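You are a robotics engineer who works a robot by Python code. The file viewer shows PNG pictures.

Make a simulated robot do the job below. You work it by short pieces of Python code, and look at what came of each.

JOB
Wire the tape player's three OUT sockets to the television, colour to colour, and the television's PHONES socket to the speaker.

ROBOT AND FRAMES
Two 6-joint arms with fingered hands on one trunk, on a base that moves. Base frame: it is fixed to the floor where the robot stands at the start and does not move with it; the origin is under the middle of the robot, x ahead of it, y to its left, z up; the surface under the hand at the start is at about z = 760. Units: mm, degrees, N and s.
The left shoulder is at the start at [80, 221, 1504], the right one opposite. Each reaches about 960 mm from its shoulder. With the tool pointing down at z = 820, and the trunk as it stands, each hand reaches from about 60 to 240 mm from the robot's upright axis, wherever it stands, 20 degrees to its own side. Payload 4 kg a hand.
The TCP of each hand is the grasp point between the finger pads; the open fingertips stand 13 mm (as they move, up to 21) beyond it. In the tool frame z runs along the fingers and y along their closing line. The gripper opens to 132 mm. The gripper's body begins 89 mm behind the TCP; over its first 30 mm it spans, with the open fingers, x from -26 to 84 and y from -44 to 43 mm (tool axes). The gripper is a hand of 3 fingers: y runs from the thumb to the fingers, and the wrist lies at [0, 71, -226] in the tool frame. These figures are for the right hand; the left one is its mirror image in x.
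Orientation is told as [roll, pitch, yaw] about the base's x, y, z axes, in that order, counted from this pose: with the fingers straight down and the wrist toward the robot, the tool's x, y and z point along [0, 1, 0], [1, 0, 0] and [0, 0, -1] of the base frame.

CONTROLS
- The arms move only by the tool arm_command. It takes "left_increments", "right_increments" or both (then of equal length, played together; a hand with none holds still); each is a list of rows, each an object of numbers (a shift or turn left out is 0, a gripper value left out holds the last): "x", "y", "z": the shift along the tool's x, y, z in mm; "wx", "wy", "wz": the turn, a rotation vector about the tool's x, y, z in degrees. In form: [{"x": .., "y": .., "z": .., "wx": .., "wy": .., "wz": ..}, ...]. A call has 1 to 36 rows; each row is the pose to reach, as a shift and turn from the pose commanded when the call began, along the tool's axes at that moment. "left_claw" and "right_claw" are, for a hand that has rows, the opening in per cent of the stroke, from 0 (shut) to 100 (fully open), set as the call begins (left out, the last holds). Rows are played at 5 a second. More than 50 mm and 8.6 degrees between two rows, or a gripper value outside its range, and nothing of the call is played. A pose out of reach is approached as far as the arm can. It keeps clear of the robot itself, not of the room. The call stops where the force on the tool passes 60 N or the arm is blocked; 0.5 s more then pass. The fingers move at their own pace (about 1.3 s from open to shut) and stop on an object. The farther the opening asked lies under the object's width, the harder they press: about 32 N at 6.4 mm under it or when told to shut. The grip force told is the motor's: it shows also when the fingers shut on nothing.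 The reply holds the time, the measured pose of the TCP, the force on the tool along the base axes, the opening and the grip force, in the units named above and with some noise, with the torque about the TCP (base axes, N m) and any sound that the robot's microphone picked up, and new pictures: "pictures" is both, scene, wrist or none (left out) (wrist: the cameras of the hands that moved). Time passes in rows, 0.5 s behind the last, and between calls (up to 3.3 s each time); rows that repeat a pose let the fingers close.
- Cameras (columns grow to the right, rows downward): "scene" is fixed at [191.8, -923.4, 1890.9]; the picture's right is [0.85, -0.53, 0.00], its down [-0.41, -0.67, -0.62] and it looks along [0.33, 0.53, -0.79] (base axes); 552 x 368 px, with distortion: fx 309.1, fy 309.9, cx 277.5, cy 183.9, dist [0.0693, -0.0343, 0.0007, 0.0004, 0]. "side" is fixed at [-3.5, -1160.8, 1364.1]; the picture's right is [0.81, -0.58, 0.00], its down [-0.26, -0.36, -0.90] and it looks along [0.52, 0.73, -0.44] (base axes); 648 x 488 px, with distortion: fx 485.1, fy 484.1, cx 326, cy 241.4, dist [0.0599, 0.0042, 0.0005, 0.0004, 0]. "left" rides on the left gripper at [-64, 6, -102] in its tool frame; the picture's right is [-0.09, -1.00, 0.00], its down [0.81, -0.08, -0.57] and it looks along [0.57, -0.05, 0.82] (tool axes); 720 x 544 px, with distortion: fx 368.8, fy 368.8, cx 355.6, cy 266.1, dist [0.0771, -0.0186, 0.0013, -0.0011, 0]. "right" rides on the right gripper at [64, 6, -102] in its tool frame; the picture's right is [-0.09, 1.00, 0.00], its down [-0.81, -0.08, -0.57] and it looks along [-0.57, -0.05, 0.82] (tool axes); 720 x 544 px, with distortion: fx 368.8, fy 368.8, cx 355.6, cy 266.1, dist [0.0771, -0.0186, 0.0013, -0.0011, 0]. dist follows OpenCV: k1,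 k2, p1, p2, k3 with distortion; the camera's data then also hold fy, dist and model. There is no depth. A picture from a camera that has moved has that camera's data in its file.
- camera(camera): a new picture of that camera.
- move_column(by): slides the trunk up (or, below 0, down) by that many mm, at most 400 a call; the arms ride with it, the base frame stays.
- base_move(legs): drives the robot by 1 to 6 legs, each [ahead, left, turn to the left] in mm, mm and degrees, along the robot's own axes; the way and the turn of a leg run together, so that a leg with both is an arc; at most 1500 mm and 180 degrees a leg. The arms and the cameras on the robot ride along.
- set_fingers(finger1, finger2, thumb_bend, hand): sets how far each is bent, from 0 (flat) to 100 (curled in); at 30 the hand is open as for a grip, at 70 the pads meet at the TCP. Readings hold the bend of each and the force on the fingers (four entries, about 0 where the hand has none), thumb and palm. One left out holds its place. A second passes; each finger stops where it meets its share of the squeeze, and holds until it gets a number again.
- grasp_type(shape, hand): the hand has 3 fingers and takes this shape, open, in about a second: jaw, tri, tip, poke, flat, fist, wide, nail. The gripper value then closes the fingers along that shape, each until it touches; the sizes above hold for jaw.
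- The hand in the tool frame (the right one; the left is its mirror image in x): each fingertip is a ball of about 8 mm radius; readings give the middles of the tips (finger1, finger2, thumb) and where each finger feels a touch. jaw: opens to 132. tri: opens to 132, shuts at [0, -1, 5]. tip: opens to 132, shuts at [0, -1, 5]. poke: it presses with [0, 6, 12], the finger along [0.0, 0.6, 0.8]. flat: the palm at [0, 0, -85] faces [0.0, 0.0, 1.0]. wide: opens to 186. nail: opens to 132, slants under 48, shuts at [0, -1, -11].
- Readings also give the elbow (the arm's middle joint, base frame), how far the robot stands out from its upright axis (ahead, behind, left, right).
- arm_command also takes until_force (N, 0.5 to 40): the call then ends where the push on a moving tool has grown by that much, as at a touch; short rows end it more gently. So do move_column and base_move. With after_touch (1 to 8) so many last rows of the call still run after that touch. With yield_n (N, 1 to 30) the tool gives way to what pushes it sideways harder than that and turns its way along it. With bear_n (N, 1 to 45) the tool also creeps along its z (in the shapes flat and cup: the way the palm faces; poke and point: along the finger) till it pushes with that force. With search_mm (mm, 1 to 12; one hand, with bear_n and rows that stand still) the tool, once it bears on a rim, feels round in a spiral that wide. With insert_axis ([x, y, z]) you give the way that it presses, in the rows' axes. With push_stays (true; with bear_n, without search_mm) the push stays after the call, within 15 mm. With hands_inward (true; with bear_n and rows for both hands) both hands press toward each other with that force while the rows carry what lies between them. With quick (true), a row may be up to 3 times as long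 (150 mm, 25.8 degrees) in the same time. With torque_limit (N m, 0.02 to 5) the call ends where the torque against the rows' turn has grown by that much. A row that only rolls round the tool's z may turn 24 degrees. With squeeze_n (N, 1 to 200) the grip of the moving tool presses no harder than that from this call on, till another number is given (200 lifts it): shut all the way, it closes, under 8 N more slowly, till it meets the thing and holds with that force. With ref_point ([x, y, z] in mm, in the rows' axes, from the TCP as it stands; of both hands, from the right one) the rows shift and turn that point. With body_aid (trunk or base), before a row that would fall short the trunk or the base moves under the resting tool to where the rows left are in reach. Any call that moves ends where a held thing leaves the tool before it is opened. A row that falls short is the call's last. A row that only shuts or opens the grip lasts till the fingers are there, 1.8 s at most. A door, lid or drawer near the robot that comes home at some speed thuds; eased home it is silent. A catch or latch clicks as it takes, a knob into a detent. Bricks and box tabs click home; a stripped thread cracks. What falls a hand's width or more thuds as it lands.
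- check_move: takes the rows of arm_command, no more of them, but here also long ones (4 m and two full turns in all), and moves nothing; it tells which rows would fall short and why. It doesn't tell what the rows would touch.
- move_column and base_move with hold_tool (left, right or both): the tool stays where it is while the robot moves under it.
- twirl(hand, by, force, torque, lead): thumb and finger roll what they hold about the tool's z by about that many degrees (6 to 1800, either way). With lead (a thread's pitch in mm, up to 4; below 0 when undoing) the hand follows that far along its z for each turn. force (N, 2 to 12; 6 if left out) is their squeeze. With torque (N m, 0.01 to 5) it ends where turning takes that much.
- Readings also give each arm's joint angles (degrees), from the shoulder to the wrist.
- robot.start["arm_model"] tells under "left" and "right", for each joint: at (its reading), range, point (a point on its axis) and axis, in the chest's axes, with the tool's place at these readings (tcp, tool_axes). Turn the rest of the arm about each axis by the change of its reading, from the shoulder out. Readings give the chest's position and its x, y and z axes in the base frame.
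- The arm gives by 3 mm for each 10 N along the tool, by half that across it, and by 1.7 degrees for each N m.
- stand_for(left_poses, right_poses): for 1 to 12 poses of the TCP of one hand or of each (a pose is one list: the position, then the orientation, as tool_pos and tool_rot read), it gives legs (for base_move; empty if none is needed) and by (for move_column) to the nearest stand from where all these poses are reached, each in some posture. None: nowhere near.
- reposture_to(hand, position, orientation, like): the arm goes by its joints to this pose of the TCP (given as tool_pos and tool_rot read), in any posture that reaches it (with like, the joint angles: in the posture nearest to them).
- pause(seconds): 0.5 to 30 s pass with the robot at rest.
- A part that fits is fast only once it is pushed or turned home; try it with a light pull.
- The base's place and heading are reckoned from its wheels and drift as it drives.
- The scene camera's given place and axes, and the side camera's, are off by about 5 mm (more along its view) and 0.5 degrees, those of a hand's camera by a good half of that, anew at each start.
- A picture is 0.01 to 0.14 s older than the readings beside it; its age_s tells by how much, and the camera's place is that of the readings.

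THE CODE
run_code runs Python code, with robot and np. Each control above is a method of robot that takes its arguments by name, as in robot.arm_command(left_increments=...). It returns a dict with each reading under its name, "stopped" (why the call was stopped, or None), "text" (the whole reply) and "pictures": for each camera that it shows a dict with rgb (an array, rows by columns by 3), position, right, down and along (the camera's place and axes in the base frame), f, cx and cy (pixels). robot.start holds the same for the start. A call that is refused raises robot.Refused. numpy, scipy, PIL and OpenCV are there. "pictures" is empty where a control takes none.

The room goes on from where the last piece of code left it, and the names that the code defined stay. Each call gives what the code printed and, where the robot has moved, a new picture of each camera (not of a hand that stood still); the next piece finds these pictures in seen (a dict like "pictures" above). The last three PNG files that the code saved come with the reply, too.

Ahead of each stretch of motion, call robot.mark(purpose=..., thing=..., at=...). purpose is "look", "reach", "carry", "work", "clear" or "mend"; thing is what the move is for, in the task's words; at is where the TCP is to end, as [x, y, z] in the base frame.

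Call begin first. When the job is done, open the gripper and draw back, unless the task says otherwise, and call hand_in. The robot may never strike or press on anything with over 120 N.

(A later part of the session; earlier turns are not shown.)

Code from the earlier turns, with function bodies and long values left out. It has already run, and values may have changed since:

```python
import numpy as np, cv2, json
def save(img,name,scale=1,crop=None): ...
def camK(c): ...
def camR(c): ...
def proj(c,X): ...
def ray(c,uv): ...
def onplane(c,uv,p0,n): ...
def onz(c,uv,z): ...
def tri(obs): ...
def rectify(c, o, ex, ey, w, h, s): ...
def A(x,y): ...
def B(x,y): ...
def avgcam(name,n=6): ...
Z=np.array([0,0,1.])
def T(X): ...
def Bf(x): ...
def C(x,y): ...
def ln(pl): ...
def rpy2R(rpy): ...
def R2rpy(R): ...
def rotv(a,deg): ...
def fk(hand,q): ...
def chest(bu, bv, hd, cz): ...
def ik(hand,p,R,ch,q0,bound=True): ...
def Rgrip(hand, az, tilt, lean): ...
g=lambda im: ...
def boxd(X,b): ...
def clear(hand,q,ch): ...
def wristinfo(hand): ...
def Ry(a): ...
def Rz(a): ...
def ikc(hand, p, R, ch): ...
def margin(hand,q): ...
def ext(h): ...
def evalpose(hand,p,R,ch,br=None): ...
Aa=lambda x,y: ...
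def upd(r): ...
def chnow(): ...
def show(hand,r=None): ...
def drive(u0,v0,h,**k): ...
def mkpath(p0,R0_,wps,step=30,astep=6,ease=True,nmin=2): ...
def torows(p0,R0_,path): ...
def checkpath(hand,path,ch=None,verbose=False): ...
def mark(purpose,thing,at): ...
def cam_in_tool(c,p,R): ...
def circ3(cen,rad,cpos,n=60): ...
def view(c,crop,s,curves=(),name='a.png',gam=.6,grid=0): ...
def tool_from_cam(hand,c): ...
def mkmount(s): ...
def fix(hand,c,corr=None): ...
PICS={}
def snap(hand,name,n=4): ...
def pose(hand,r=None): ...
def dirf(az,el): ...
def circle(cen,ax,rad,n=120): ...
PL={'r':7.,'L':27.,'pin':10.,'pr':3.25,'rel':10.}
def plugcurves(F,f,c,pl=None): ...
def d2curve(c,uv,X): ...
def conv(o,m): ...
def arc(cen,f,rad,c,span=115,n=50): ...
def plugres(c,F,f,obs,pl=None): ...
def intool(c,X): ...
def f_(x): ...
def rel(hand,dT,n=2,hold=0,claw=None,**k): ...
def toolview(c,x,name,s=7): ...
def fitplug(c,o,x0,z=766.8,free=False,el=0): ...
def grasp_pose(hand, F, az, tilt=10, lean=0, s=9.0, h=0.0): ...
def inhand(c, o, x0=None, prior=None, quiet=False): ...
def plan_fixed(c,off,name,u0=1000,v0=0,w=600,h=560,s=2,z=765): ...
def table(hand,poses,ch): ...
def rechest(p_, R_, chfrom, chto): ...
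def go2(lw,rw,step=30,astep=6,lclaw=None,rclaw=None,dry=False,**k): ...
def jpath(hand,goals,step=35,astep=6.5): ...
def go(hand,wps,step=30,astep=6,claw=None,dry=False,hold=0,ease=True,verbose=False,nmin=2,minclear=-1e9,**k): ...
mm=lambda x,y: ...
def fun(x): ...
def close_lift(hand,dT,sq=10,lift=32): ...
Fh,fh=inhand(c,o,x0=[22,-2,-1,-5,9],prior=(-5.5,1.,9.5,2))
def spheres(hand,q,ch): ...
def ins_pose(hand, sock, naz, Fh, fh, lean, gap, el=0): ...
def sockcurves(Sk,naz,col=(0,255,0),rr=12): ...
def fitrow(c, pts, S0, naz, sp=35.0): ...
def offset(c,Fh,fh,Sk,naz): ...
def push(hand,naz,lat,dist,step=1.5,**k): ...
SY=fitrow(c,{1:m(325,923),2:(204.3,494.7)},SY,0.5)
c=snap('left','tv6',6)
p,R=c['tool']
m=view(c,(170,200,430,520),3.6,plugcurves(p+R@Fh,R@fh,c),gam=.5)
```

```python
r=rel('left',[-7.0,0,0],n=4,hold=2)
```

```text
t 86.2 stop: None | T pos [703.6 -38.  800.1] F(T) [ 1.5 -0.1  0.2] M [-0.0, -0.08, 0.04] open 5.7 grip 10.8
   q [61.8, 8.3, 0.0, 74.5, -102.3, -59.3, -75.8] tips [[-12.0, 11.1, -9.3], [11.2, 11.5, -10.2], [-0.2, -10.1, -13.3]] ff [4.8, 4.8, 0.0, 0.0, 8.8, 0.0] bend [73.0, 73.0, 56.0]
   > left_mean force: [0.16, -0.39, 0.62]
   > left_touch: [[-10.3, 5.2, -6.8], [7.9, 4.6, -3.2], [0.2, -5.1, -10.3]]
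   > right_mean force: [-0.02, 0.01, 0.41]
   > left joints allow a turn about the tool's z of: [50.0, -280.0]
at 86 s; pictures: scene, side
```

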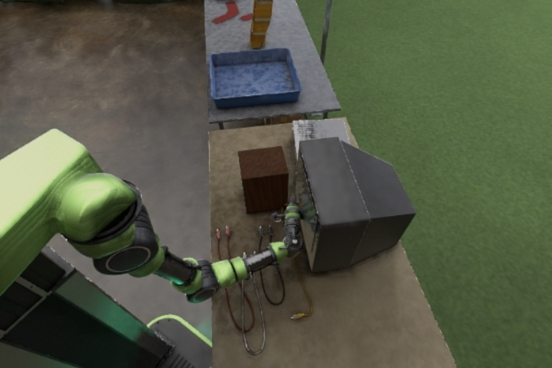

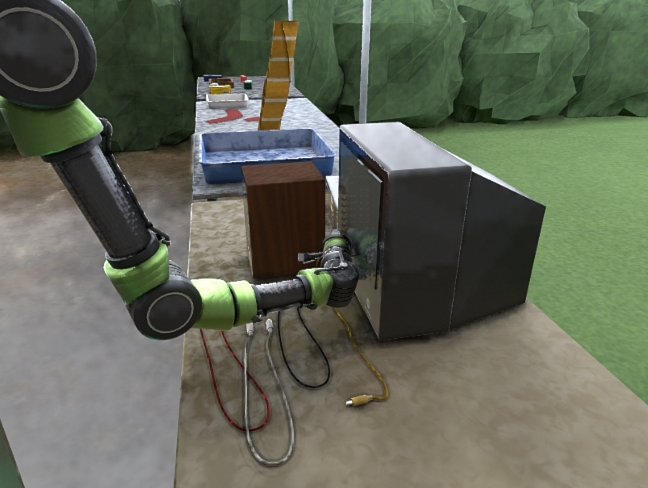

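```python
r=rel('left',[-1.9,0,0],n=2,hold=2)
c=snap('left','tv7',6); p,R=c['tool']; print(T(p),R2rpy(R))
m=view(c,(250,200,430,400),5,plugcurves(p+R@Fh,R@fh,c),gam=.45)
```

```text
t 87.1 stop: None | T pos [703.2 -37.6 799.7] F(T) [ 5.1 -0.3  0.7] M [-0.03, 0.01, 0.02] open 5.7 grip 16.1
   q [61.8, 8.2, 0.0, 74.7, -102.3, -59.2, -75.7] tips [[-12.0, 11.1, -9.3], [11.2, 11.5, -10.2], [-0.2, -10.1, -13.3]] ff [6.2, 6.6, 0.1, 0.0, 12.5, 0.0] bend [73.0, 73.0, 56.0]
   > left_mean force: [4.77, -2.1, 0.83]
   > left_touch: [[-8.7, 4.5, -6.3], [8.3, 4.8, -3.6], [0.7, -5.3, -9.2]]
   > right_mean force: [0.1, 0.09, 0.07]
   > left joints allow a turn about the tool's z of: [50.0, -280.0]
[703.4 -37.3 801.8] [   3.2   56.7 -122. ]
at 87 s; pictures: scene, side, a.png
```

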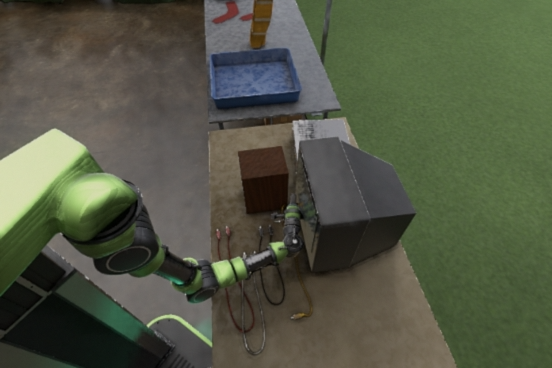

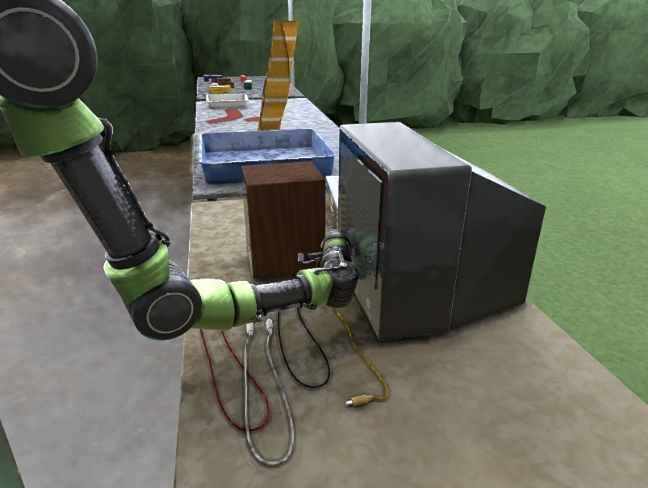

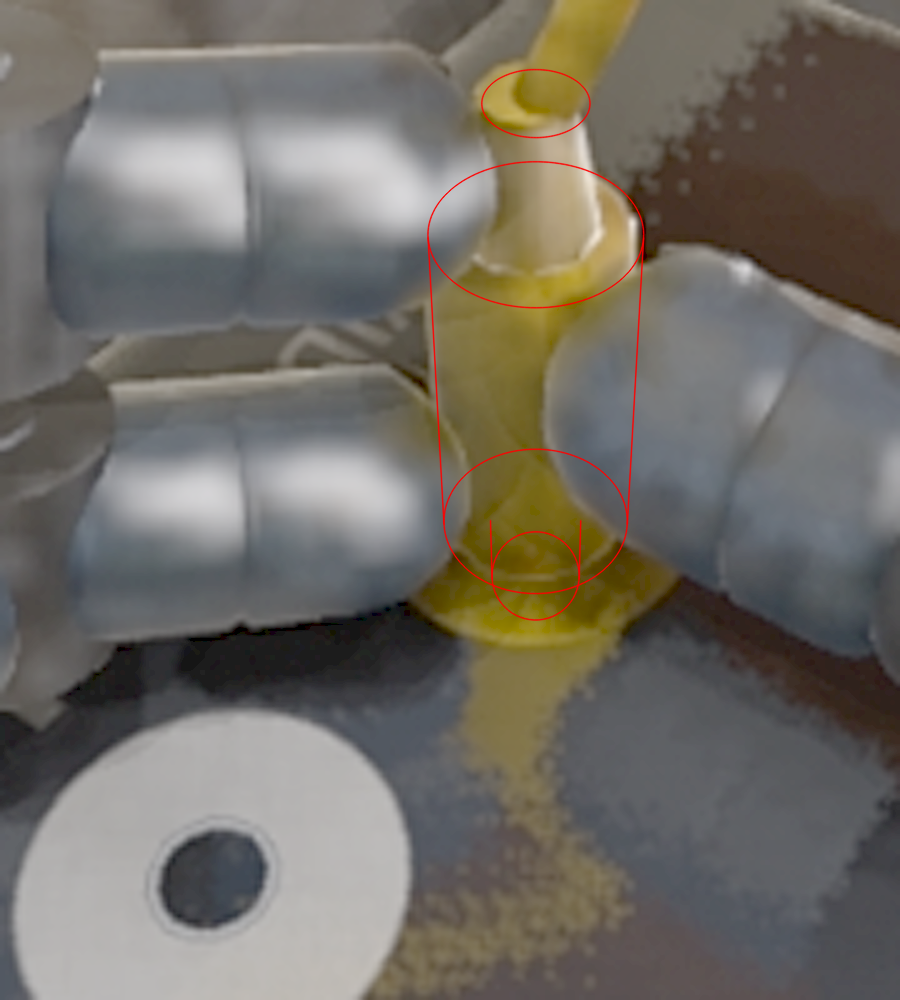

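```python
def rigid(A_,B_):
    A_,B_=np.array(A_,float),np.array(B_,float); a,b=A_.mean(0),B_.mean(0); H=(A_-a).T@(B_-b)
    th=np.arctan2(H[0,1]-H[1,0],H[0,0]+H[1,1]); M=np.array([[np.cos(th),-np.sin(th)],[np.sin(th),np.cos(th)]])
    print('rot %.2f'%np.degrees(th),'res',((A_-a)@M.T+b-B_).round(1).tolist()); return M,b-M@a,np.degrees(th)
WT=rigid([(700,-551),(947,-416),(605.5,-132.1)],[(702,-532),(940.8,-390.2),(591.1,-118.2)])
def W2C(x): return WT[0]@np.array(x[:2],float)+WT[1]
sd5=avgcam('side'); sc5=avgcam('scene')
plan_fixed(sd5,(9.7,-14),'a.png',u0=800,v0=-300,w=300,h=300,s=3); plan_fixed(sc5,(-2.3,-18.7),'b.png',u0=800,v0=-300,w=300,h=300,s=3)
p,R=pose('left'); mark('clear','yellow plug in the television',T(p-R[:,2]*45))
r=rel('left',[1.5,0,0],n=1,hold=2,claw=16)
```

```text
rot 2.06 res [[-1.5, -1.1], [1.7, 0.9], [-0.1, 0.3]]
t 88.2 stop: None | T pos [701.9 -37.2 799.8] F(T) [0.6 0.2 0. ] M [-0.03, 0.01, 0.01] open 21.4 grip 0.0
   q [61.8, 8.2, 0.0, 74.5, -102.3, -59.4, -75.8] tips [[-12.2, 18.7, -10.5], [12.5, 19.0, -11.1], [0.0, -19.8, -12.8]] ff [0.0, 0.1, 0.1, 0.0, 0.0, 0.0] bend [69.0, 69.0, 48.0]
   > left_mean force: [0.06, -0.54, 0.51]
   > right_mean force: [-0.32, -0.29, 0.01]
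   > left joints allow a turn about the tool's z of: [50.0, -280.0]
at 88 s; pictures: scene, left, side, a.png, b.png
```

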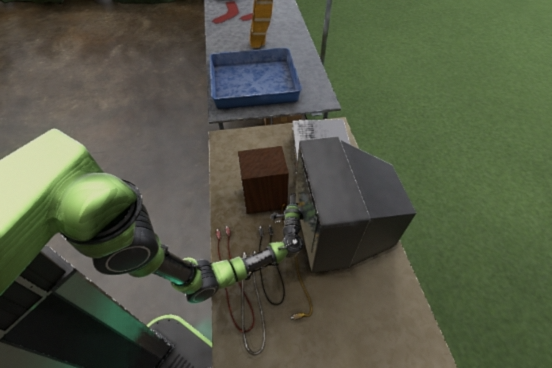

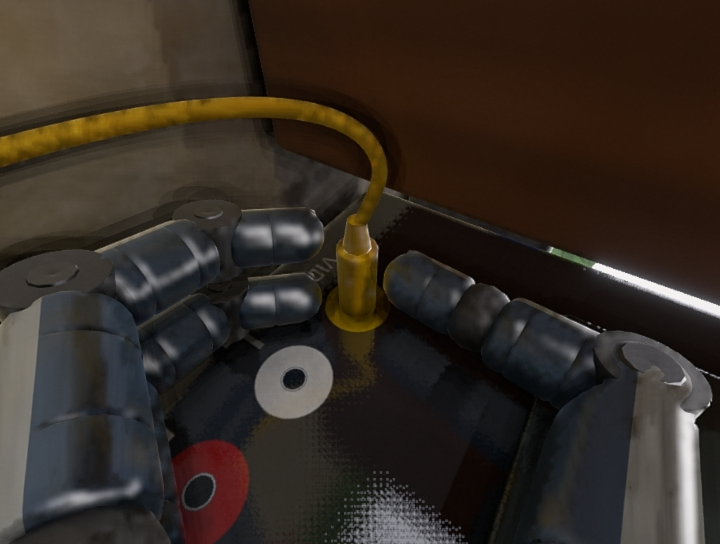

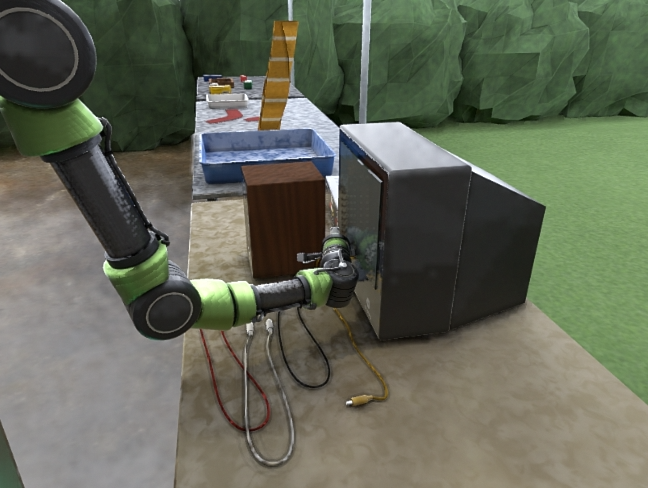

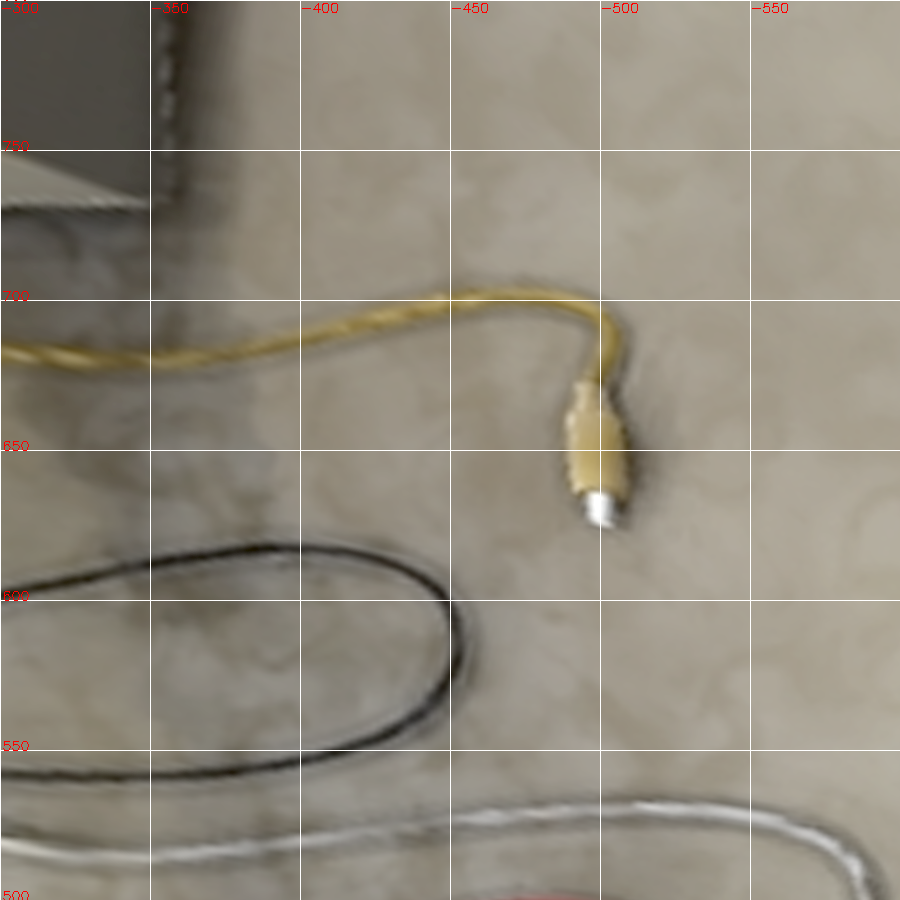

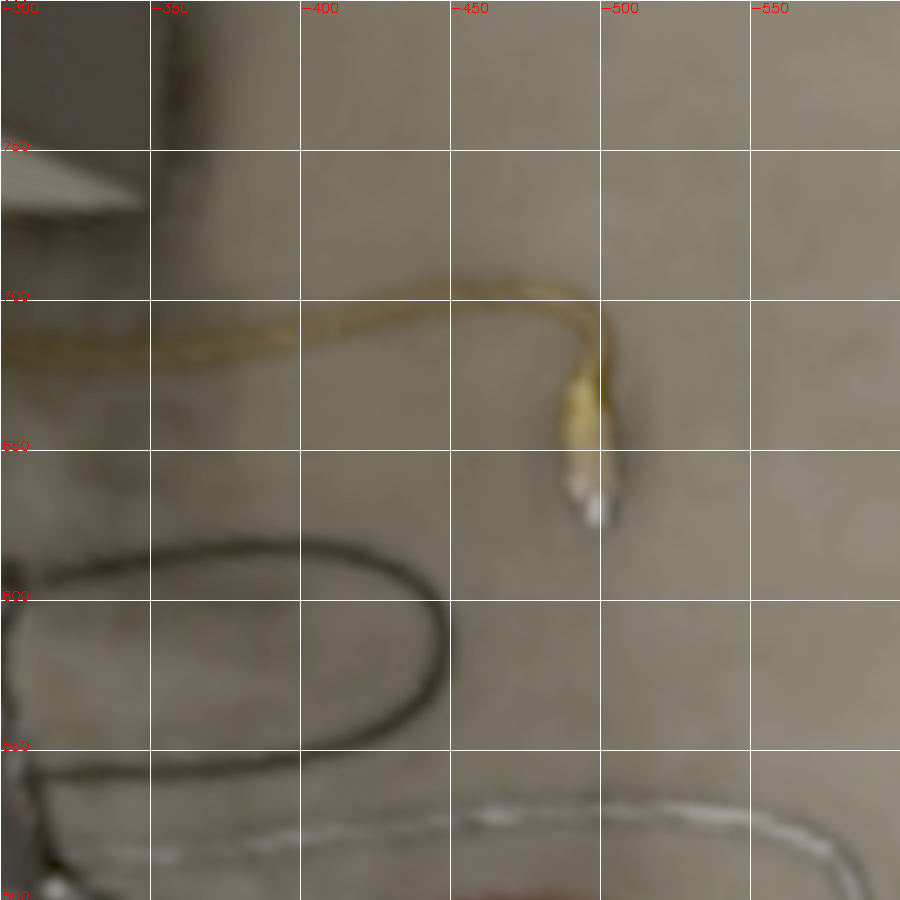

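```python
F1=W2C([635,-499]); print(F1)
pg,Rg=grasp_pose('left',F1,184,10,-3); cp,cR=chnow(); print(T(cp))
tests=[('mid',[650,-430,850],Rgrip('left',90,10,-15)),('mid2',[650,-460,830],Rgrip('left',140,10,-10)),('pre',pg+[8,0,42],Rg),('g',pg,Rg),
       ('up1',[660,-440,920],Rgrip('left',120,10,-25)),('up2',[670,-380,1020],Rgrip('left',60,25,-20)),('top',[730,-260,1135],Rgrip('left',20,45,0))]
for dz in (0,80,160,240):
    print(dz); table('left',tests,(cp+[0,0,dz],cR))
```

```text
[ 633.7 -483.5]
[  53.  -526.1 1312.3]
0
   mid [  32.5    8.6    0.   110.7   -6.9 -145.5    8.5] m -30 D 471 (86.5, 'tv', 'knuckle')
   mid2 [  34.2   12.9    0.   101.2   29.4 -134.5   78.2] m -19 D 514 (78.0, 'tv', 'wrist')
   pre [  39.5   10.4    0.    98.7   40.6 -109.   113.1] m 6 D 525 (38.8, 'tv', 'wrist')
   g [  39.5    8.1    0.    94.5   39.4 -104.   108.8] m 11 D 543 (8.3, 'table', 'dip')
   up1 [  29.6   13.3    0.   117.4    8.2 -147.1   53. ] m -32 D 438 (85.8, 'tv', 'knuckle')
   up2 [  32.8   18.1    0.   129.4  -57.1 -148.7  -58.6] m -34 D 376 (52.5, 'tv', 'dip')
   top [  45.5   24.9    0.   134.   -55.8 -112.2 -102. ] m 3 D 351 (24.4, 'tv', 'dip')
80
   mid [  32.5    5.1    0.   101.2   -5.3 -132.5   10.6] m -18 D 514 (86.7, 'tv', 'knuckle')
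   mid2 [  34.2   10.4    0.    90.8   24.7 -123.1   70.8] m -8 D 558 (78.2, 'tv', 'wrist')
   pre [ 39.5   9.    0.   87.   38.5 -98.9 104.5] m 16 D 573 (38.9, 'tv', 'wrist')
   g [ 39.5   8.2   0.   81.1  38.1 -93.6 100.3] m 21 D 595 (8.3, 'table', 'dip')
   up1 [  29.6    7.5    0.   110.2    6.2 -134.1   50.5] m -19 D 473 (86.0, 'tv', 'knuckle')
   up2 [  32.8    8.7    0.   124.8  -42.4 -139.6  -40.4] m -25 D 400 (52.7, 'tv', 'dip')
   top [  45.5   13.2    0.   131.6  -52.1 -103.9  -90.1] m 11 D 364 (24.4, 'tv', 'dip')
160
   mid [  32.5    4.4    0.    88.7   -4.4 -119.3   12. ] m -4 D 566 (86.8, 'tv', 'knuckle')
   mid2 [  34.2   10.8    0.    77.    22.  -110.7   64.8] m 4 D 609 (78.4, 'table', 'thumbdip')
   pre [ 39.5  10.7   0.   71.4  38.  -87.9  95.9] m 27 D 627 (39.1, 'tv', 'wrist')
   g [ 39.5  11.7   0.   62.7  38.4 -81.9  91.1] m 33 D 652 (8.2, 'table', 'dip')
   up1 [  29.6    4.3    0.   100.2    5.2 -121.1   48.9] m -6 D 519 (86.1, 'tv', 'knuckle')
   up2 [  32.8    2.2    0.   117.5  -34.  -128.6  -28.5] m -14 D 438 (52.8, 'tv', 'dip')
   top [ 45.5   4.2   0.  126.1 -50.2 -94.8 -78.6] m 20 D 393 (24.4, 'tv', 'dip')
240
   mid [  32.5    6.7    0.    72.3   -4.  -105.3   13.1] m 10 D 624 (87.0, 'tv', 'knuckle')
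   mid2 [ 34.2  14.9   0.   57.4  20.6 -96.3  59.1] m 19 D 665 (78.3, 'table', 'thumbdip')
   pre [ 39.5  17.    0.   48.   39.7 -74.6  85.1] m 40 D 686 (39.3, 'tv', 'wrist')
   g [ 39.5  23.7   0.   28.3  42.8 -64.8  76. ] m 26 D 714 (8.2, 'table', 'dip')
   up1 [  29.6    4.     0.    87.2    4.6 -107.9   47.6] m 7 D 572 (86.3, 'tv', 'knuckle')
   up2 [  32.8   -1.4    0.   107.6  -29.4 -117.1  -20.1] m -2 D 486 (53.0, 'tv', 'dip')
   top [ 45.5  -1.7   0.  117.9 -50.2 -85.8 -67.8] m 29 D 435 (24.4, 'tv', 'dip')
at 88 s; pictures: none, as the robot has not moved
```

```python
p,R=pose('left')
wps=[(T(p-R[:,2]*30)+[-4,0,0],R),([660,-170,850],Rgrip('left',5,10,38)),([645,-270,855],Rgrip('left',15,10,15))]
r=go('left',wps,step=26,astep=6,minclear=2)
mark('reach','yellow lead, other plug',pg)
r=upd(robot.move_column(by=200,hold_tool='left')); show('left')
wps=[([640,-380,845],Rgrip('left',70,10,-10)),([648,-450,825],Rgrip('left',130,10,-12)),(pg+[10,0,42],Rg)]
w=go('left',wps,step=30,astep=7.5,dry=True)
if w[0]>1:
    r=go('left',wps,step=30,astep=7.5,minclear=15,claw=17)
    c=snap('left','y1pre'); p,R=c['tool']; print(T(p),R2rpy(R))
    m=view(c,(270,150,450,310),6,plugcurves(Bf([*F1,766.8]),dirf(188,0),c))
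```

```text
path n 12 margin 7.6 Dmax 609 clear (8.9, 'tv', 'dip') maxdq 6.4 end q [  42.     3.2    0.   111.8  -59.9 -107.4  -97.1]
t 91.5 stop: None | T pos [ 645.8 -267.5  856.4] F(T) [-0.4 -0.4  0.3] M [0.02, 0.01, -0.02] open 21.4 grip 0.1
   q [42.8, 3.0, 0.0, 112.5, -59.6, -107.1, -98.1] tips [[-12.5, 18.9, -10.1], [12.5, 19.0, -11.1], [-0.3, -18.8, -12.1]] ff [0.0, 0.1, 0.0, 0.0, 0.0, 0.1] bend [69.0, 69.0, 48.0]
   > left joints allow a turn about the tool's z of: [80.0, -10.0]
t 95.0 stop: None | T pos [ 646.  -267.1  855.6] F(T) [-0.2 -0.5  0.1] M [-0.02, 0.04, 0.02] open 21.4 grip 0.0
   q [43.0, 1.7, 0.0, 80.2, -55.6, -88.5, -69.7] tips [[-12.5, 18.9, -10.1], [12.5, 19.0, -11.1], [-0.3, -18.8, -12.1]] ff [0.0, 0.1, 0.0, 0.0, 0.0, 0.1] bend [69.0, 69.0, 48.0]
path n 26 margin 0.6 Dmax 656 clear (38.6, 'tv', 'wrist') maxdq 8.8 end q [ 39.6  13.1   0.   61.3  38.4 -82.   91.1]
at 95 s; pictures: scene, right, left, side
```

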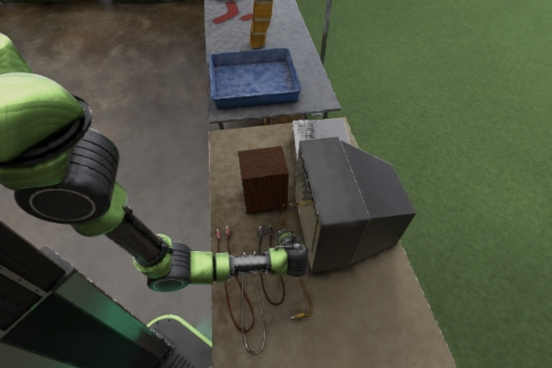

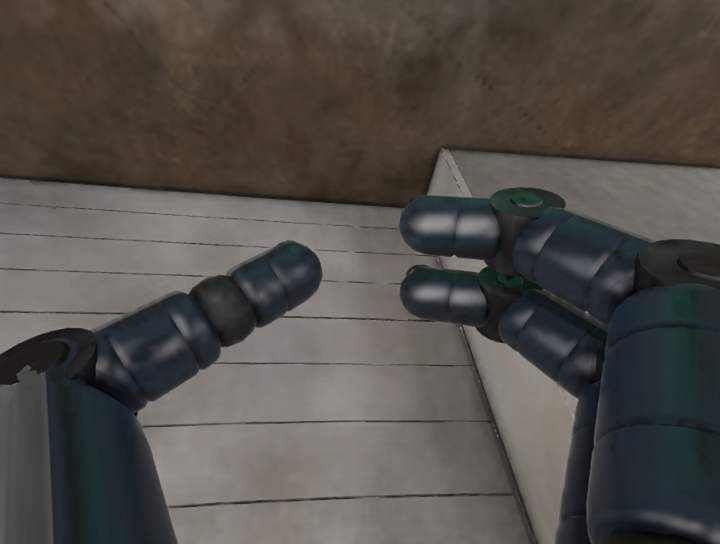

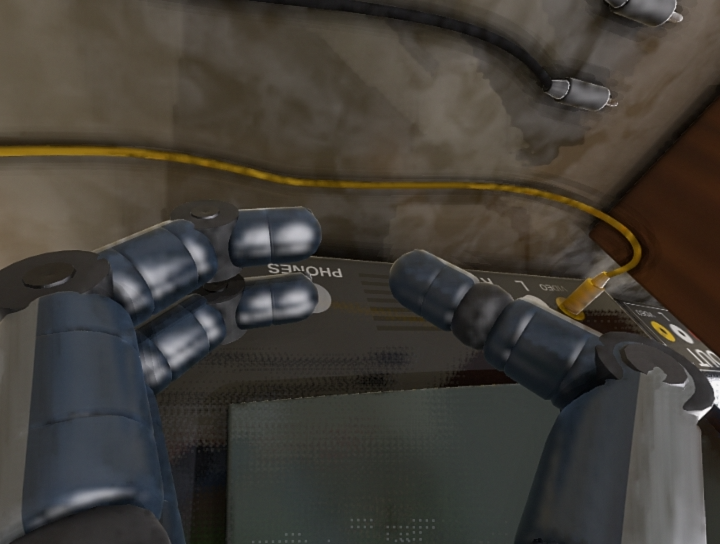

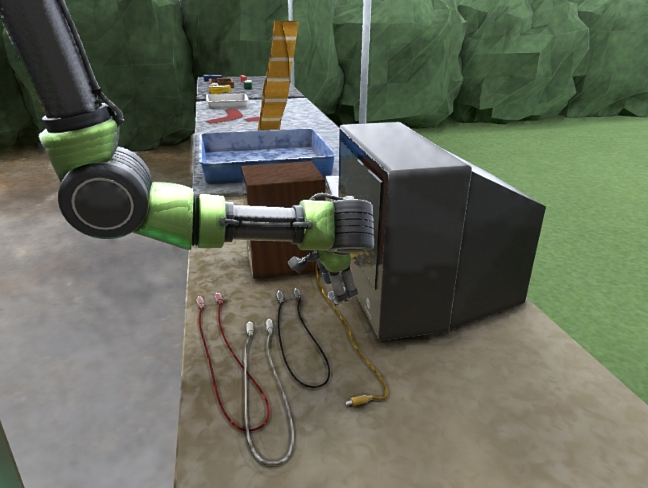

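```python
c=snap('left','gapview',6)
mg=view(c,(540,220,720,420),6,name='b.png',gam=.5)
wps=[([638,-370,830],Rgrip('left',65,10,-14)),([646,-450,815],Rgrip('left',125,10,-18)),(pg+[10,0,42],Rg)]
w=go('left',wps,step=30,astep=7.5,dry=True)
if w[0]>1:
    r=go('left',wps,step=30,astep=7.5,minclear=15,claw=17)
    c=snap('left','y1pre'); p,R=c['tool']; print(T(p),R2rpy(R))
    m=view(c,(270,150,450,310),6,plugcurves(Bf([*F1,766.8]),dirf(188,0),c))
```

```text
path n 26 margin 7.4 Dmax 656 clear (38.6, 'tv', 'wrist') maxdq 9.2 end q [ 39.6  13.1   0.   61.3  38.4 -82.   91.1]
path n 26 margin 7.4 Dmax 656 clear (38.6, 'tv', 'wrist') maxdq 9.2 end q [ 39.6  13.1   0.   61.3  38.4 -82.   91.1]
t 100.8 stop: None | T pos [ 664.1 -480.   802.2] F(T) [-0.1  0.7 -0.3] M [0.03, 0.0, 0.0] open 22.4 grip 0.0
   q [40.1, 12.5, 0.0, 62.5, 38.3, -82.8, 91.0] tips [[-12.5, 18.9, -10.1], [12.5, 19.0, -11.1], [0.2, -20.3, -11.5]] ff [0.0, 0.0, 0.0, 0.1, 0.0, 0.0] bend [69.0, 69.0, 48.0]
   > left joints allow a turn about the tool's z of: [130.0, -70.0]
[ 661.1 -482.3  802.6] [10.  -2.8 71. ]
at 101 s; pictures: scene, left, side, b.png, a.png
```

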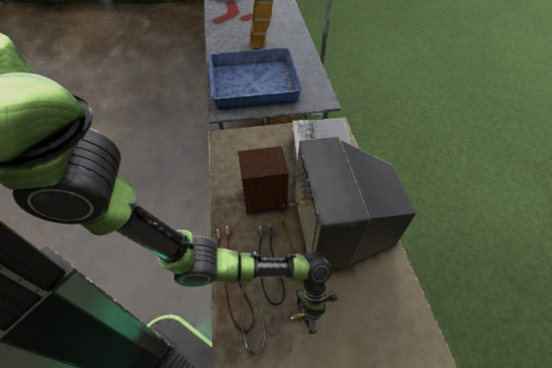

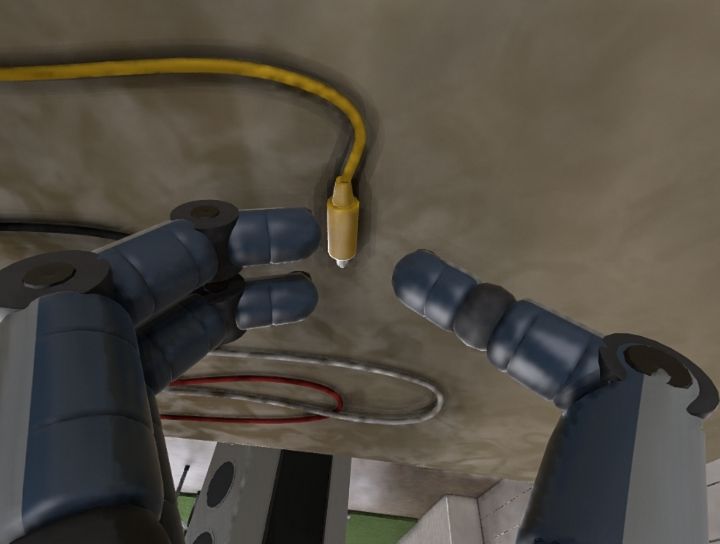

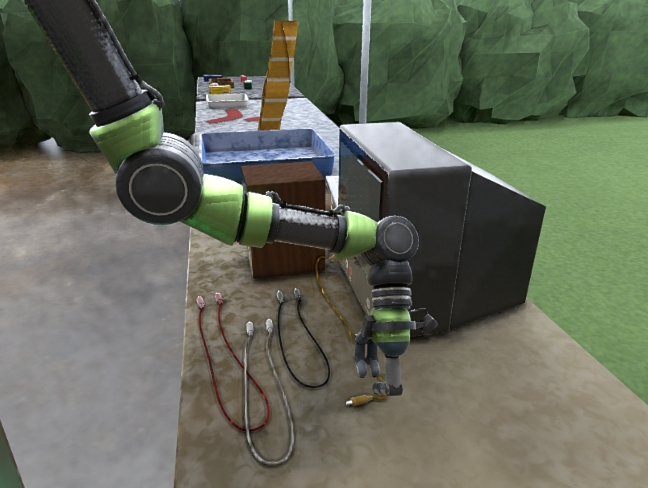

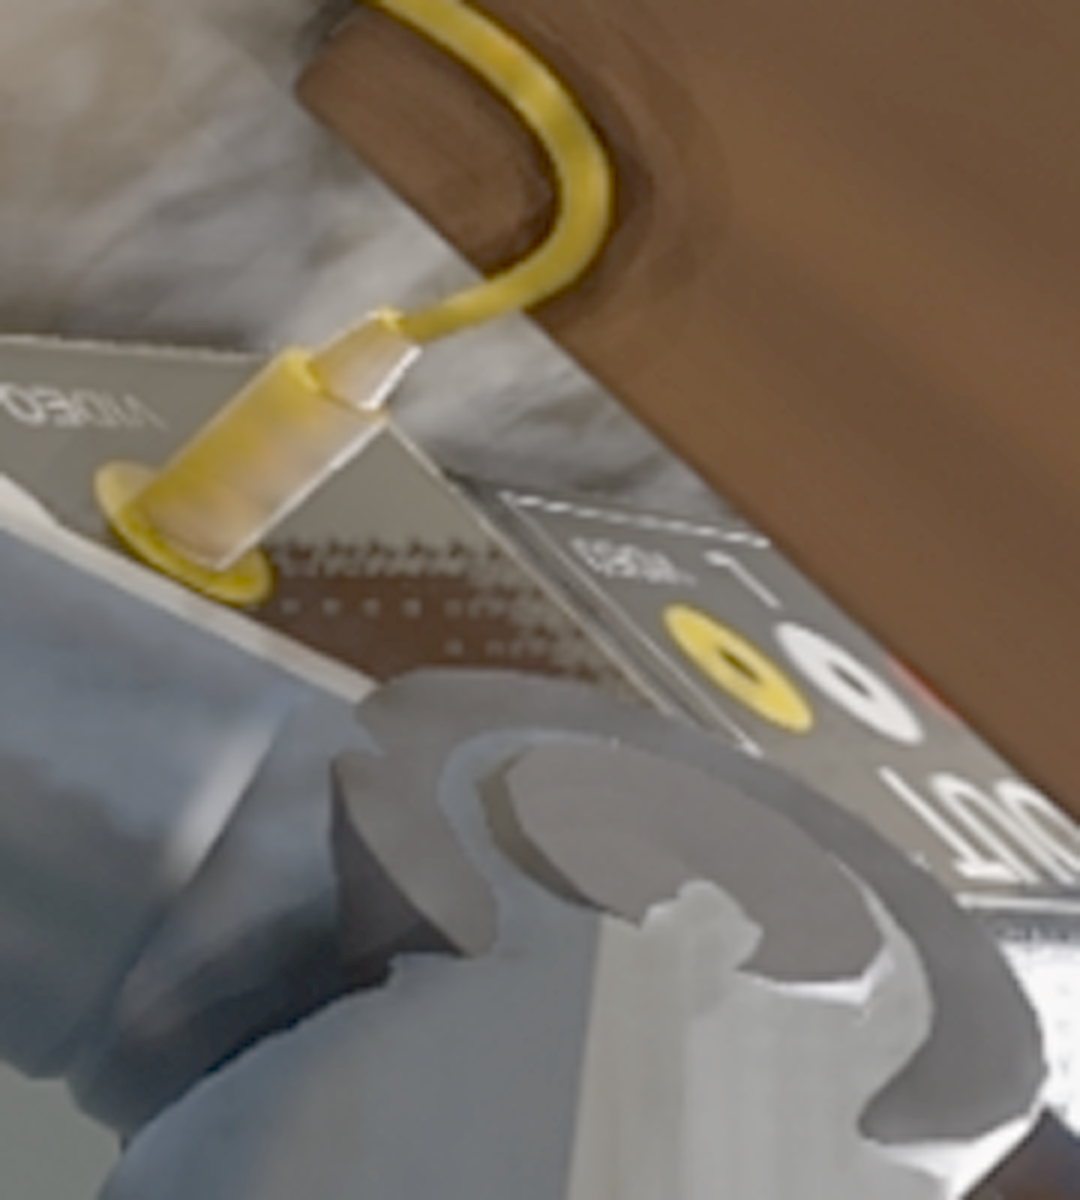

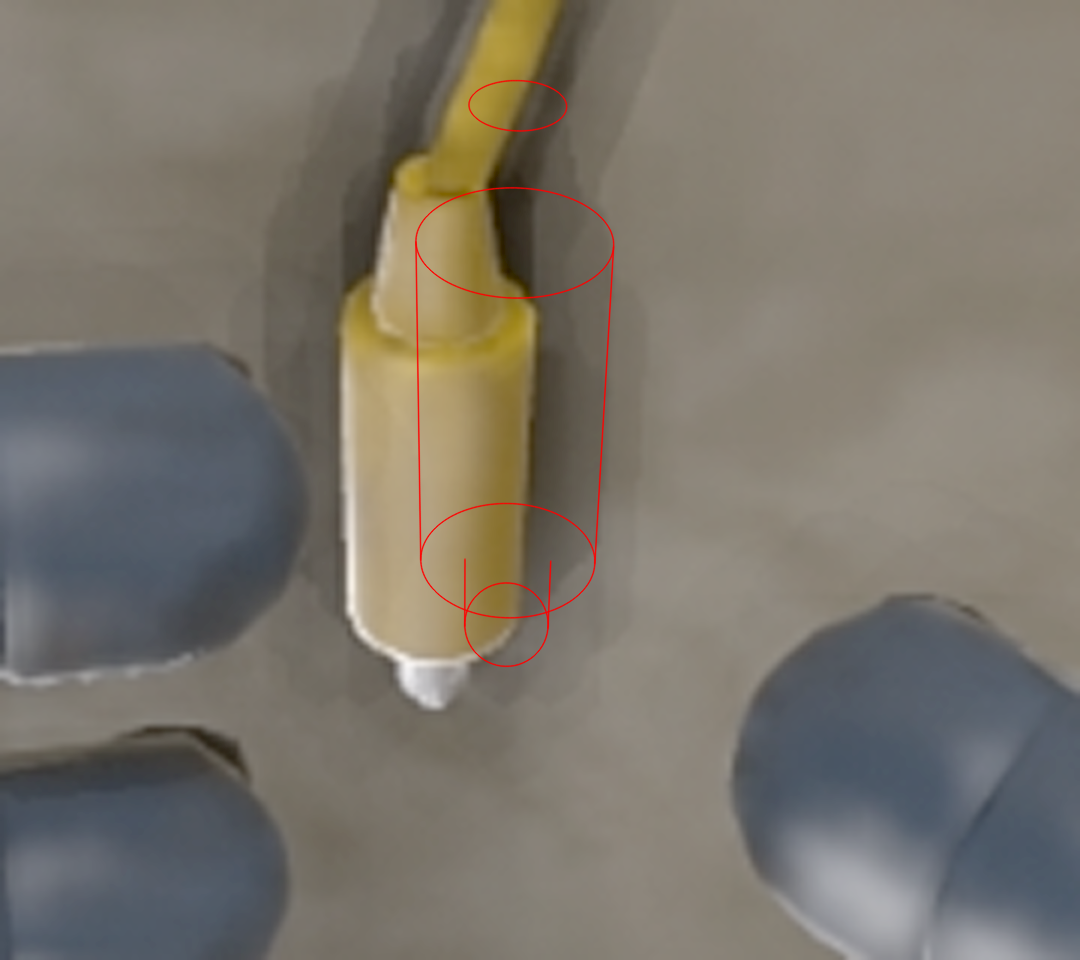

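```python
cg=PICS['gapview']
for z in (795,800,805): print(z,T(onz(cg,[mg(738,668),mg(850,683)],z)).round(1).tolist(), 'ring',np.linalg.norm(np.diff(onplane(cg,[mg(668,608),mg(812,728)],onz(cg,mg(738,668),z)[0],dirf(-5,0)),axis=0)))
o=conv({'S':[(340,350),(343,480),(346,600),(537,330),(528,470),(520,600)],'F':[(358,635),(395,657),(435,662),(480,653),(510,632)],'B':[(360,345),(400,364),(440,368),(485,361),(520,340)],'T':[(434,710)]},m)
F,az,_=fitplug(c,o,[630,-478,188]); fitplug(c,o,[630,-478,188],free=True)
pg,Rg=grasp_pose('left',F,az-3,10,-3)
r=go('left',[(pg+[3,0,20],Rg),(pg+[0,0,5],Rg)],step=10,astep=3)
c=snap('left','y1pre2'); p,R=c['tool']; print(T(p),R2rpy(R),pg)
m=view(c,(270,180,450,340),6,plugcurves(Bf(F),dirf(az,0),c))
```

```text
795 [[757.8, 137.6, 795.0], [760.9, 173.8, 795.0]] ring 25.603594261481266
800 [[751.5, 122.1, 800.0], [754.5, 157.1, 800.0]] ring 24.731299825046374
805 [[745.2, 106.6, 805.0], [748.0, 140.4, 805.0]] ring 23.859005388611532
plug F [ 627.3 -478.6  766.8] az 186.8 el 0.0 maxres 0.95
plug F [ 629.2 -478.6  768.2] az 186.8 el -2.3 maxres 0.77
path n 7 margin 33.0 Dmax 673 clear (13.2, 'table', 'dip') maxdq 1.8 end q [ 40.2  13.3   0.   54.3  39.1 -77.1  86.1]
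t 102.6 stop: None | T pos [ 647.4 -474.8  763.5] F(T) [ 0.5 -0.4 -0.5] M [-0.0, 0.01, 0.0] open 22.4 grip 0.0
   q [40.6, 13.0, 0.0, 54.9, 38.4, -77.4, 86.2] tips [[-12.5, 18.9, -10.1], [12.5, 19.0, -11.1], [0.2, -20.3, -11.5]] ff [0.0, 0.0, 0.1, 0.0, 0.0, 0.0] bend [69.0, 69.0, 48.0]
   > left joints allow a turn about the tool's z of: [50.0, -70.0]
[ 647.4 -476.4  764.3] [ 9.9 -3.3 70.9] [ 646.  -476.4  759.5]
at 103 s; pictures: scene, left, side, a.png
```

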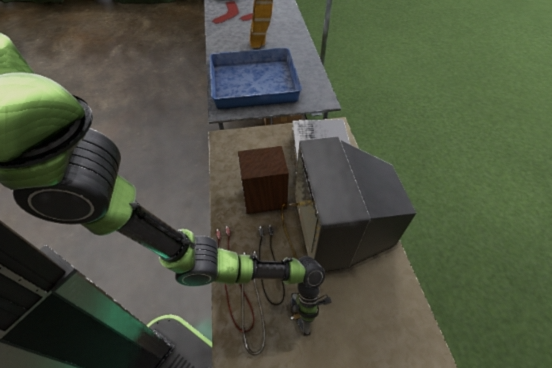

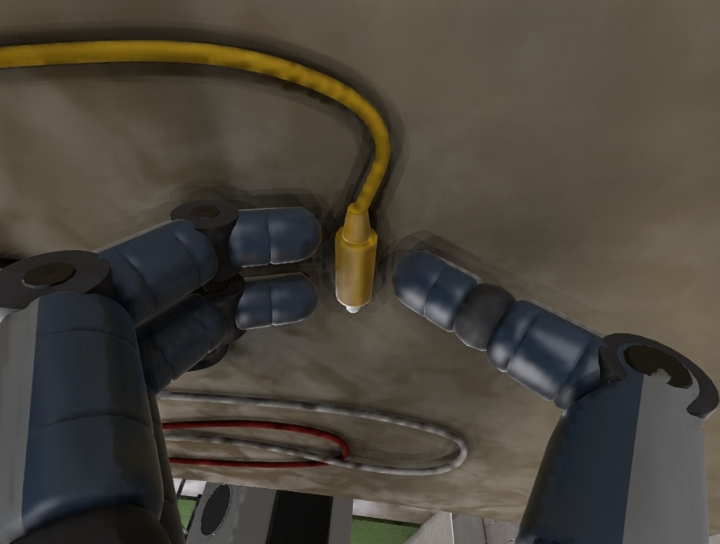

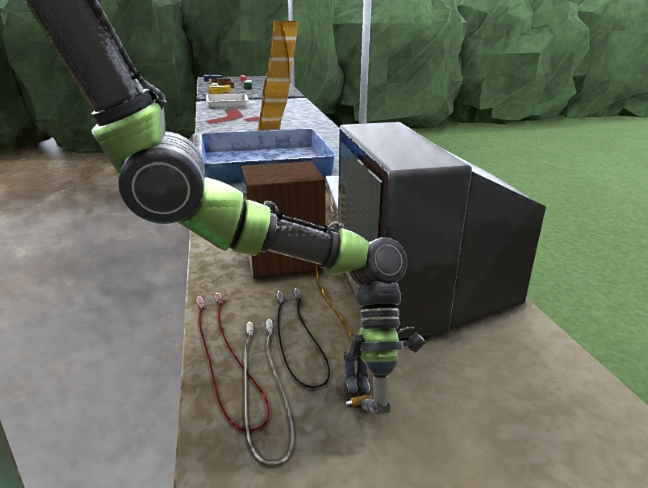

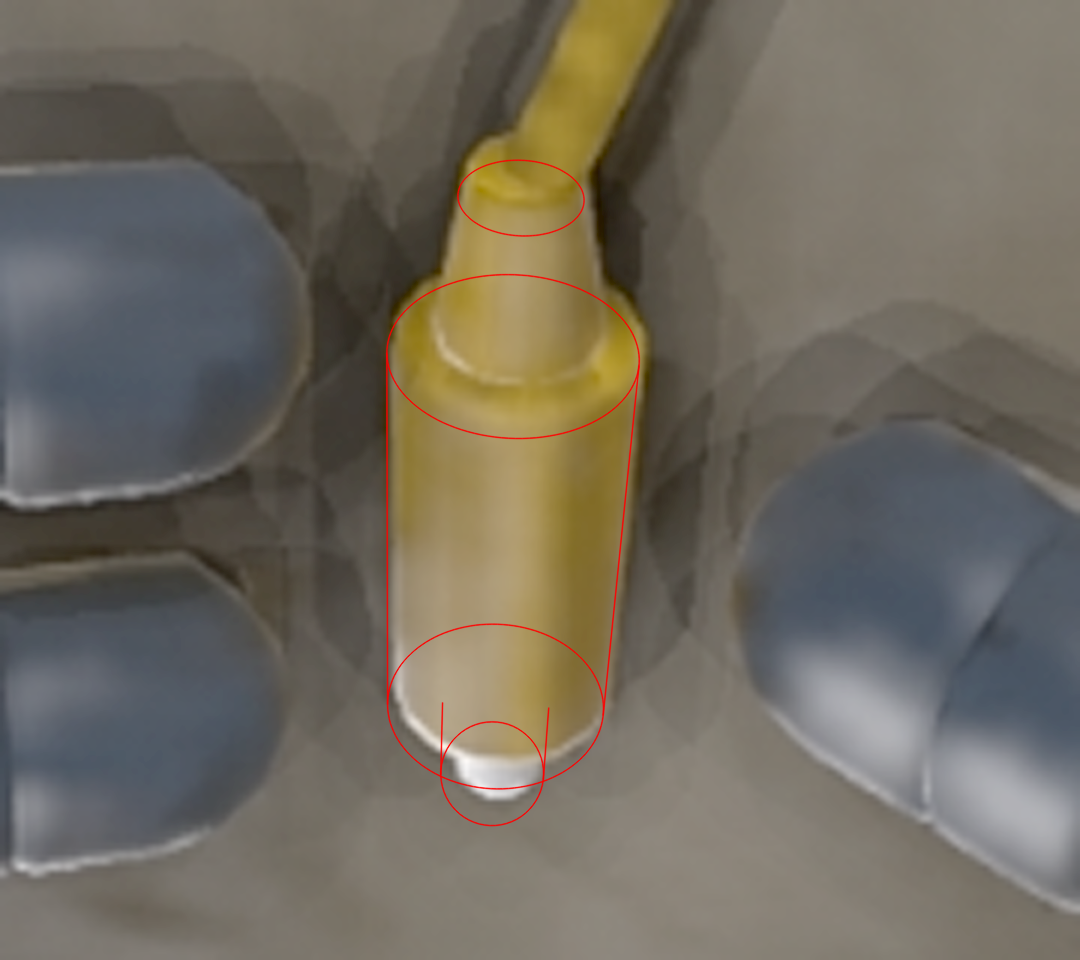

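```python
f=dirf(az,0)
r=close_lift('left',T(-1.5*f)+[0,0,-2.5])
mark('carry','yellow plug to the tape player',[728,118,797])
r=rel('left',[0,6,32],n=4)
c=snap('left','y1lift'); m=view(c,(270,180,450,340),6)
OFF=np.zeros(3)
BOX={'tv':([720,-330,760],[880,25,1106]),'tvback':([880,-320,760],[1110,10,1090]),'spk':([497,-32,760],[682,125,996]),'tape':([750,80,760],[1050,440,840]),'table':([352,-820,700],[1120,520,760])}
Fh0,fh0=np.array([21,-2.3,-2.]),np.array([.98,-.092,.175]); fh0/=np.linalg.norm(fh0)
tests=[('tpY',*ins_pose('left',[750,118,801],-5,Fh0,fh0,-45,0)),('tpW',*ins_pose('left',[753,153,801],-5,Fh0,fh0,-35,0)),('tpR',*ins_pose('left',[756,188,801],-5,Fh0,fh0,-25,0)),
('tvW',*ins_pose('left',[724,-77,804],0,Fh0,fh0,35,0)),('tvR',*ins_pose('left',[724,-112,804],0,Fh0,fh0,20,0)),('ph',*ins_pose('left',[725,-255,804],0,Fh0,fh0,10,0)),('spk',*ins_pose('left',[497,45,800],2,Fh0,fh0,0,0)),
('w1',*grasp_pose('left',W2C([527,-243]),92,10,-3)),('w2',*grasp_pose('left',W2C([487,-243]),92,10,-3)),('r1',*grasp_pose('left',W2C([425,-112]),92,10,-3)),('r2',*grasp_pose('left',W2C([385,-120]),92,10,-3)),('b1',*grasp_pose('left',W2C([605,-132]),92,10,-3))]
def scan(tests,u0,v0,h,czs=range(1250,1590,30)):
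    for nm,p_,R_ in tests:
        ok=[]
        for cz in czs:
            ch=chest(u0,v0,h,cz); s,D=ikc('left',Bf(p_),R_,ch)
            if not s or D>708: continue
            q=s[0]
            if margin('left',q)<5: continue
            S_=[x for x in spheres('left',q,ch) if x[2] in('upper','fore','wrist')]; X=np.array([x[0] for x in S_]); rr=np.array([x[1] for x in S_])
            if min((boxd(X-OFF,b)-rr).min() for b in BOX.values())>8: ok.append(cz)
        print(nm,(ok[0],ok[-1]) if ok else None,end='; ')
    print()
for v0 in (-280,-200,-130,-60,0):
    print(v0); scan(tests,45,v0,-41)
```

```text
t 104.1 stop: None | T pos [ 648.1 -475.4  759.3] F(T) [-0.4  0.4  3.6] M [-0.09, -0.02, 0.0] open 22.6 grip 0.0
   q [40.7, 13.5, 0.0, 53.4, 38.7, -76.7, 85.5] tips [[-12.1, 18.6, -10.9], [12.5, 19.0, -11.1], [0.2, -20.3, -11.5]] ff [0.0, 0.1, 0.0, 0.1, 4.1, 0.0] bend [69.0, 69.0, 48.0]
   > left_mean force: [-1.09, 0.2, 3.34]
   > left_touch: [-, -, [-5.2, -18.1, -1.9]]
   > right_mean force: [0.01, 0.08, 0.18]
   > left joints allow a turn about the tool's z of: [50.0, -70.0]
t 105.8 stop: None | T pos [ 648.2 -475.2  759.1] F(T) [-0.3  0.3  1.3] M [-0.02, 0.0, -0.02] open 7.8 grip 10.0
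   q [40.6, 13.6, 0.0, 53.1, 38.6, -76.5, 85.5] tips [[-12.6, 12.1, -10.5], [12.0, 12.4, -10.7], [0.8, -10.1, -12.2]] ff [3.5, 4.8, 0.1, 0.1, 7.5, 0.1] bend [73.0, 73.0, 56.0]
   > left_mean force: [0.31, 0.06, 1.87]
   > left_touch: [[-10.7, 6.8, -9.9], [9.4, 6.1, -6.9], [0.1, -4.3, -11.4]]
   > right_mean force: [0.04, -0.22, -0.18]
   > left joints allow a turn about the tool's z of: [50.0, -70.0]
t 107.1 stop: None | T pos [ 647.5 -469.3  789.1] F(T) [ 0.1  0.7 -0.1] M [-0.0, -0.02, 0.02] open 7.9 grip 10.2
   q [41.4, 10.7, 0.0, 62.9, 37.7, -82.3, 89.1] tips [[-12.6, 12.1, -10.5], [12.0, 12.4, -10.7], [0.8, -10.1, -12.2]] ff [3.1, 4.3, 0.1, 0.0, 7.1, 0.0] bend [73.0, 73.0, 56.0]
   > left_touch: [[-11.0, 6.3, -9.2], [8.9, 5.8, -7.3], [-0.2, -4.1, -10.9]]
   > left joints allow a turn about the tool's z of: [270.0, -70.0]
-280
tpY None; tpW (1370, 1400); tpR (1370, 1400); tvW (1250, 1490); tvR (1250, 1550); ph (1310, 1520); spk (1250, 1580); w1 (1520, 1580); w2 (1520, 1580); r1 (1490, 1580); r2 (1490, 1580); b1 (1520, 1550); 
-200
tpY (1430, 1430); tpW (1400, 1460); tpR (1400, 1460); tvW (1250, 1490); tvR (1250, 1520); ph (1340, 1490); spk (1280, 1580); w1 (1490, 1550); w2 (1490, 1580); r1 (1520, 1580); r2 (1490, 1580); b1 (1490, 1550); 
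-130
tpY (1430, 1490); tpW (1430, 1490); tpR (1430, 1520); tvW (1310, 1460); tvR (1340, 1490); ph (1370, 1460); spk (1280, 1580); w1 (1490, 1520); w2 (1490, 1550); r1 (1490, 1580); r2 (1490, 1580); b1 (1490, 1520); 
-60
tpY (1430, 1520); tpW (1430, 1520); tpR (1430, 1520); tvW (1400, 1400); tvR (1370, 1460); ph (1370, 1400); spk (1310, 1580); w1 (1460, 1490); w2 (1460, 1520); r1 (1490, 1580); r2 (1460, 1580); b1 (1490, 1490); 
0
tpY (1400, 1520); tpW (1400, 1550); tpR (1400, 1550); tvW None; tvR (1400, 1400); ph None; spk (1400, 1580); w1 (1400, 1460); w2 (1430, 1460); r1 (1460, 1580); r2 (1460, 1580); b1 (1460, 1460);
at 107 s; pictures: scene, left, side, a.png
```

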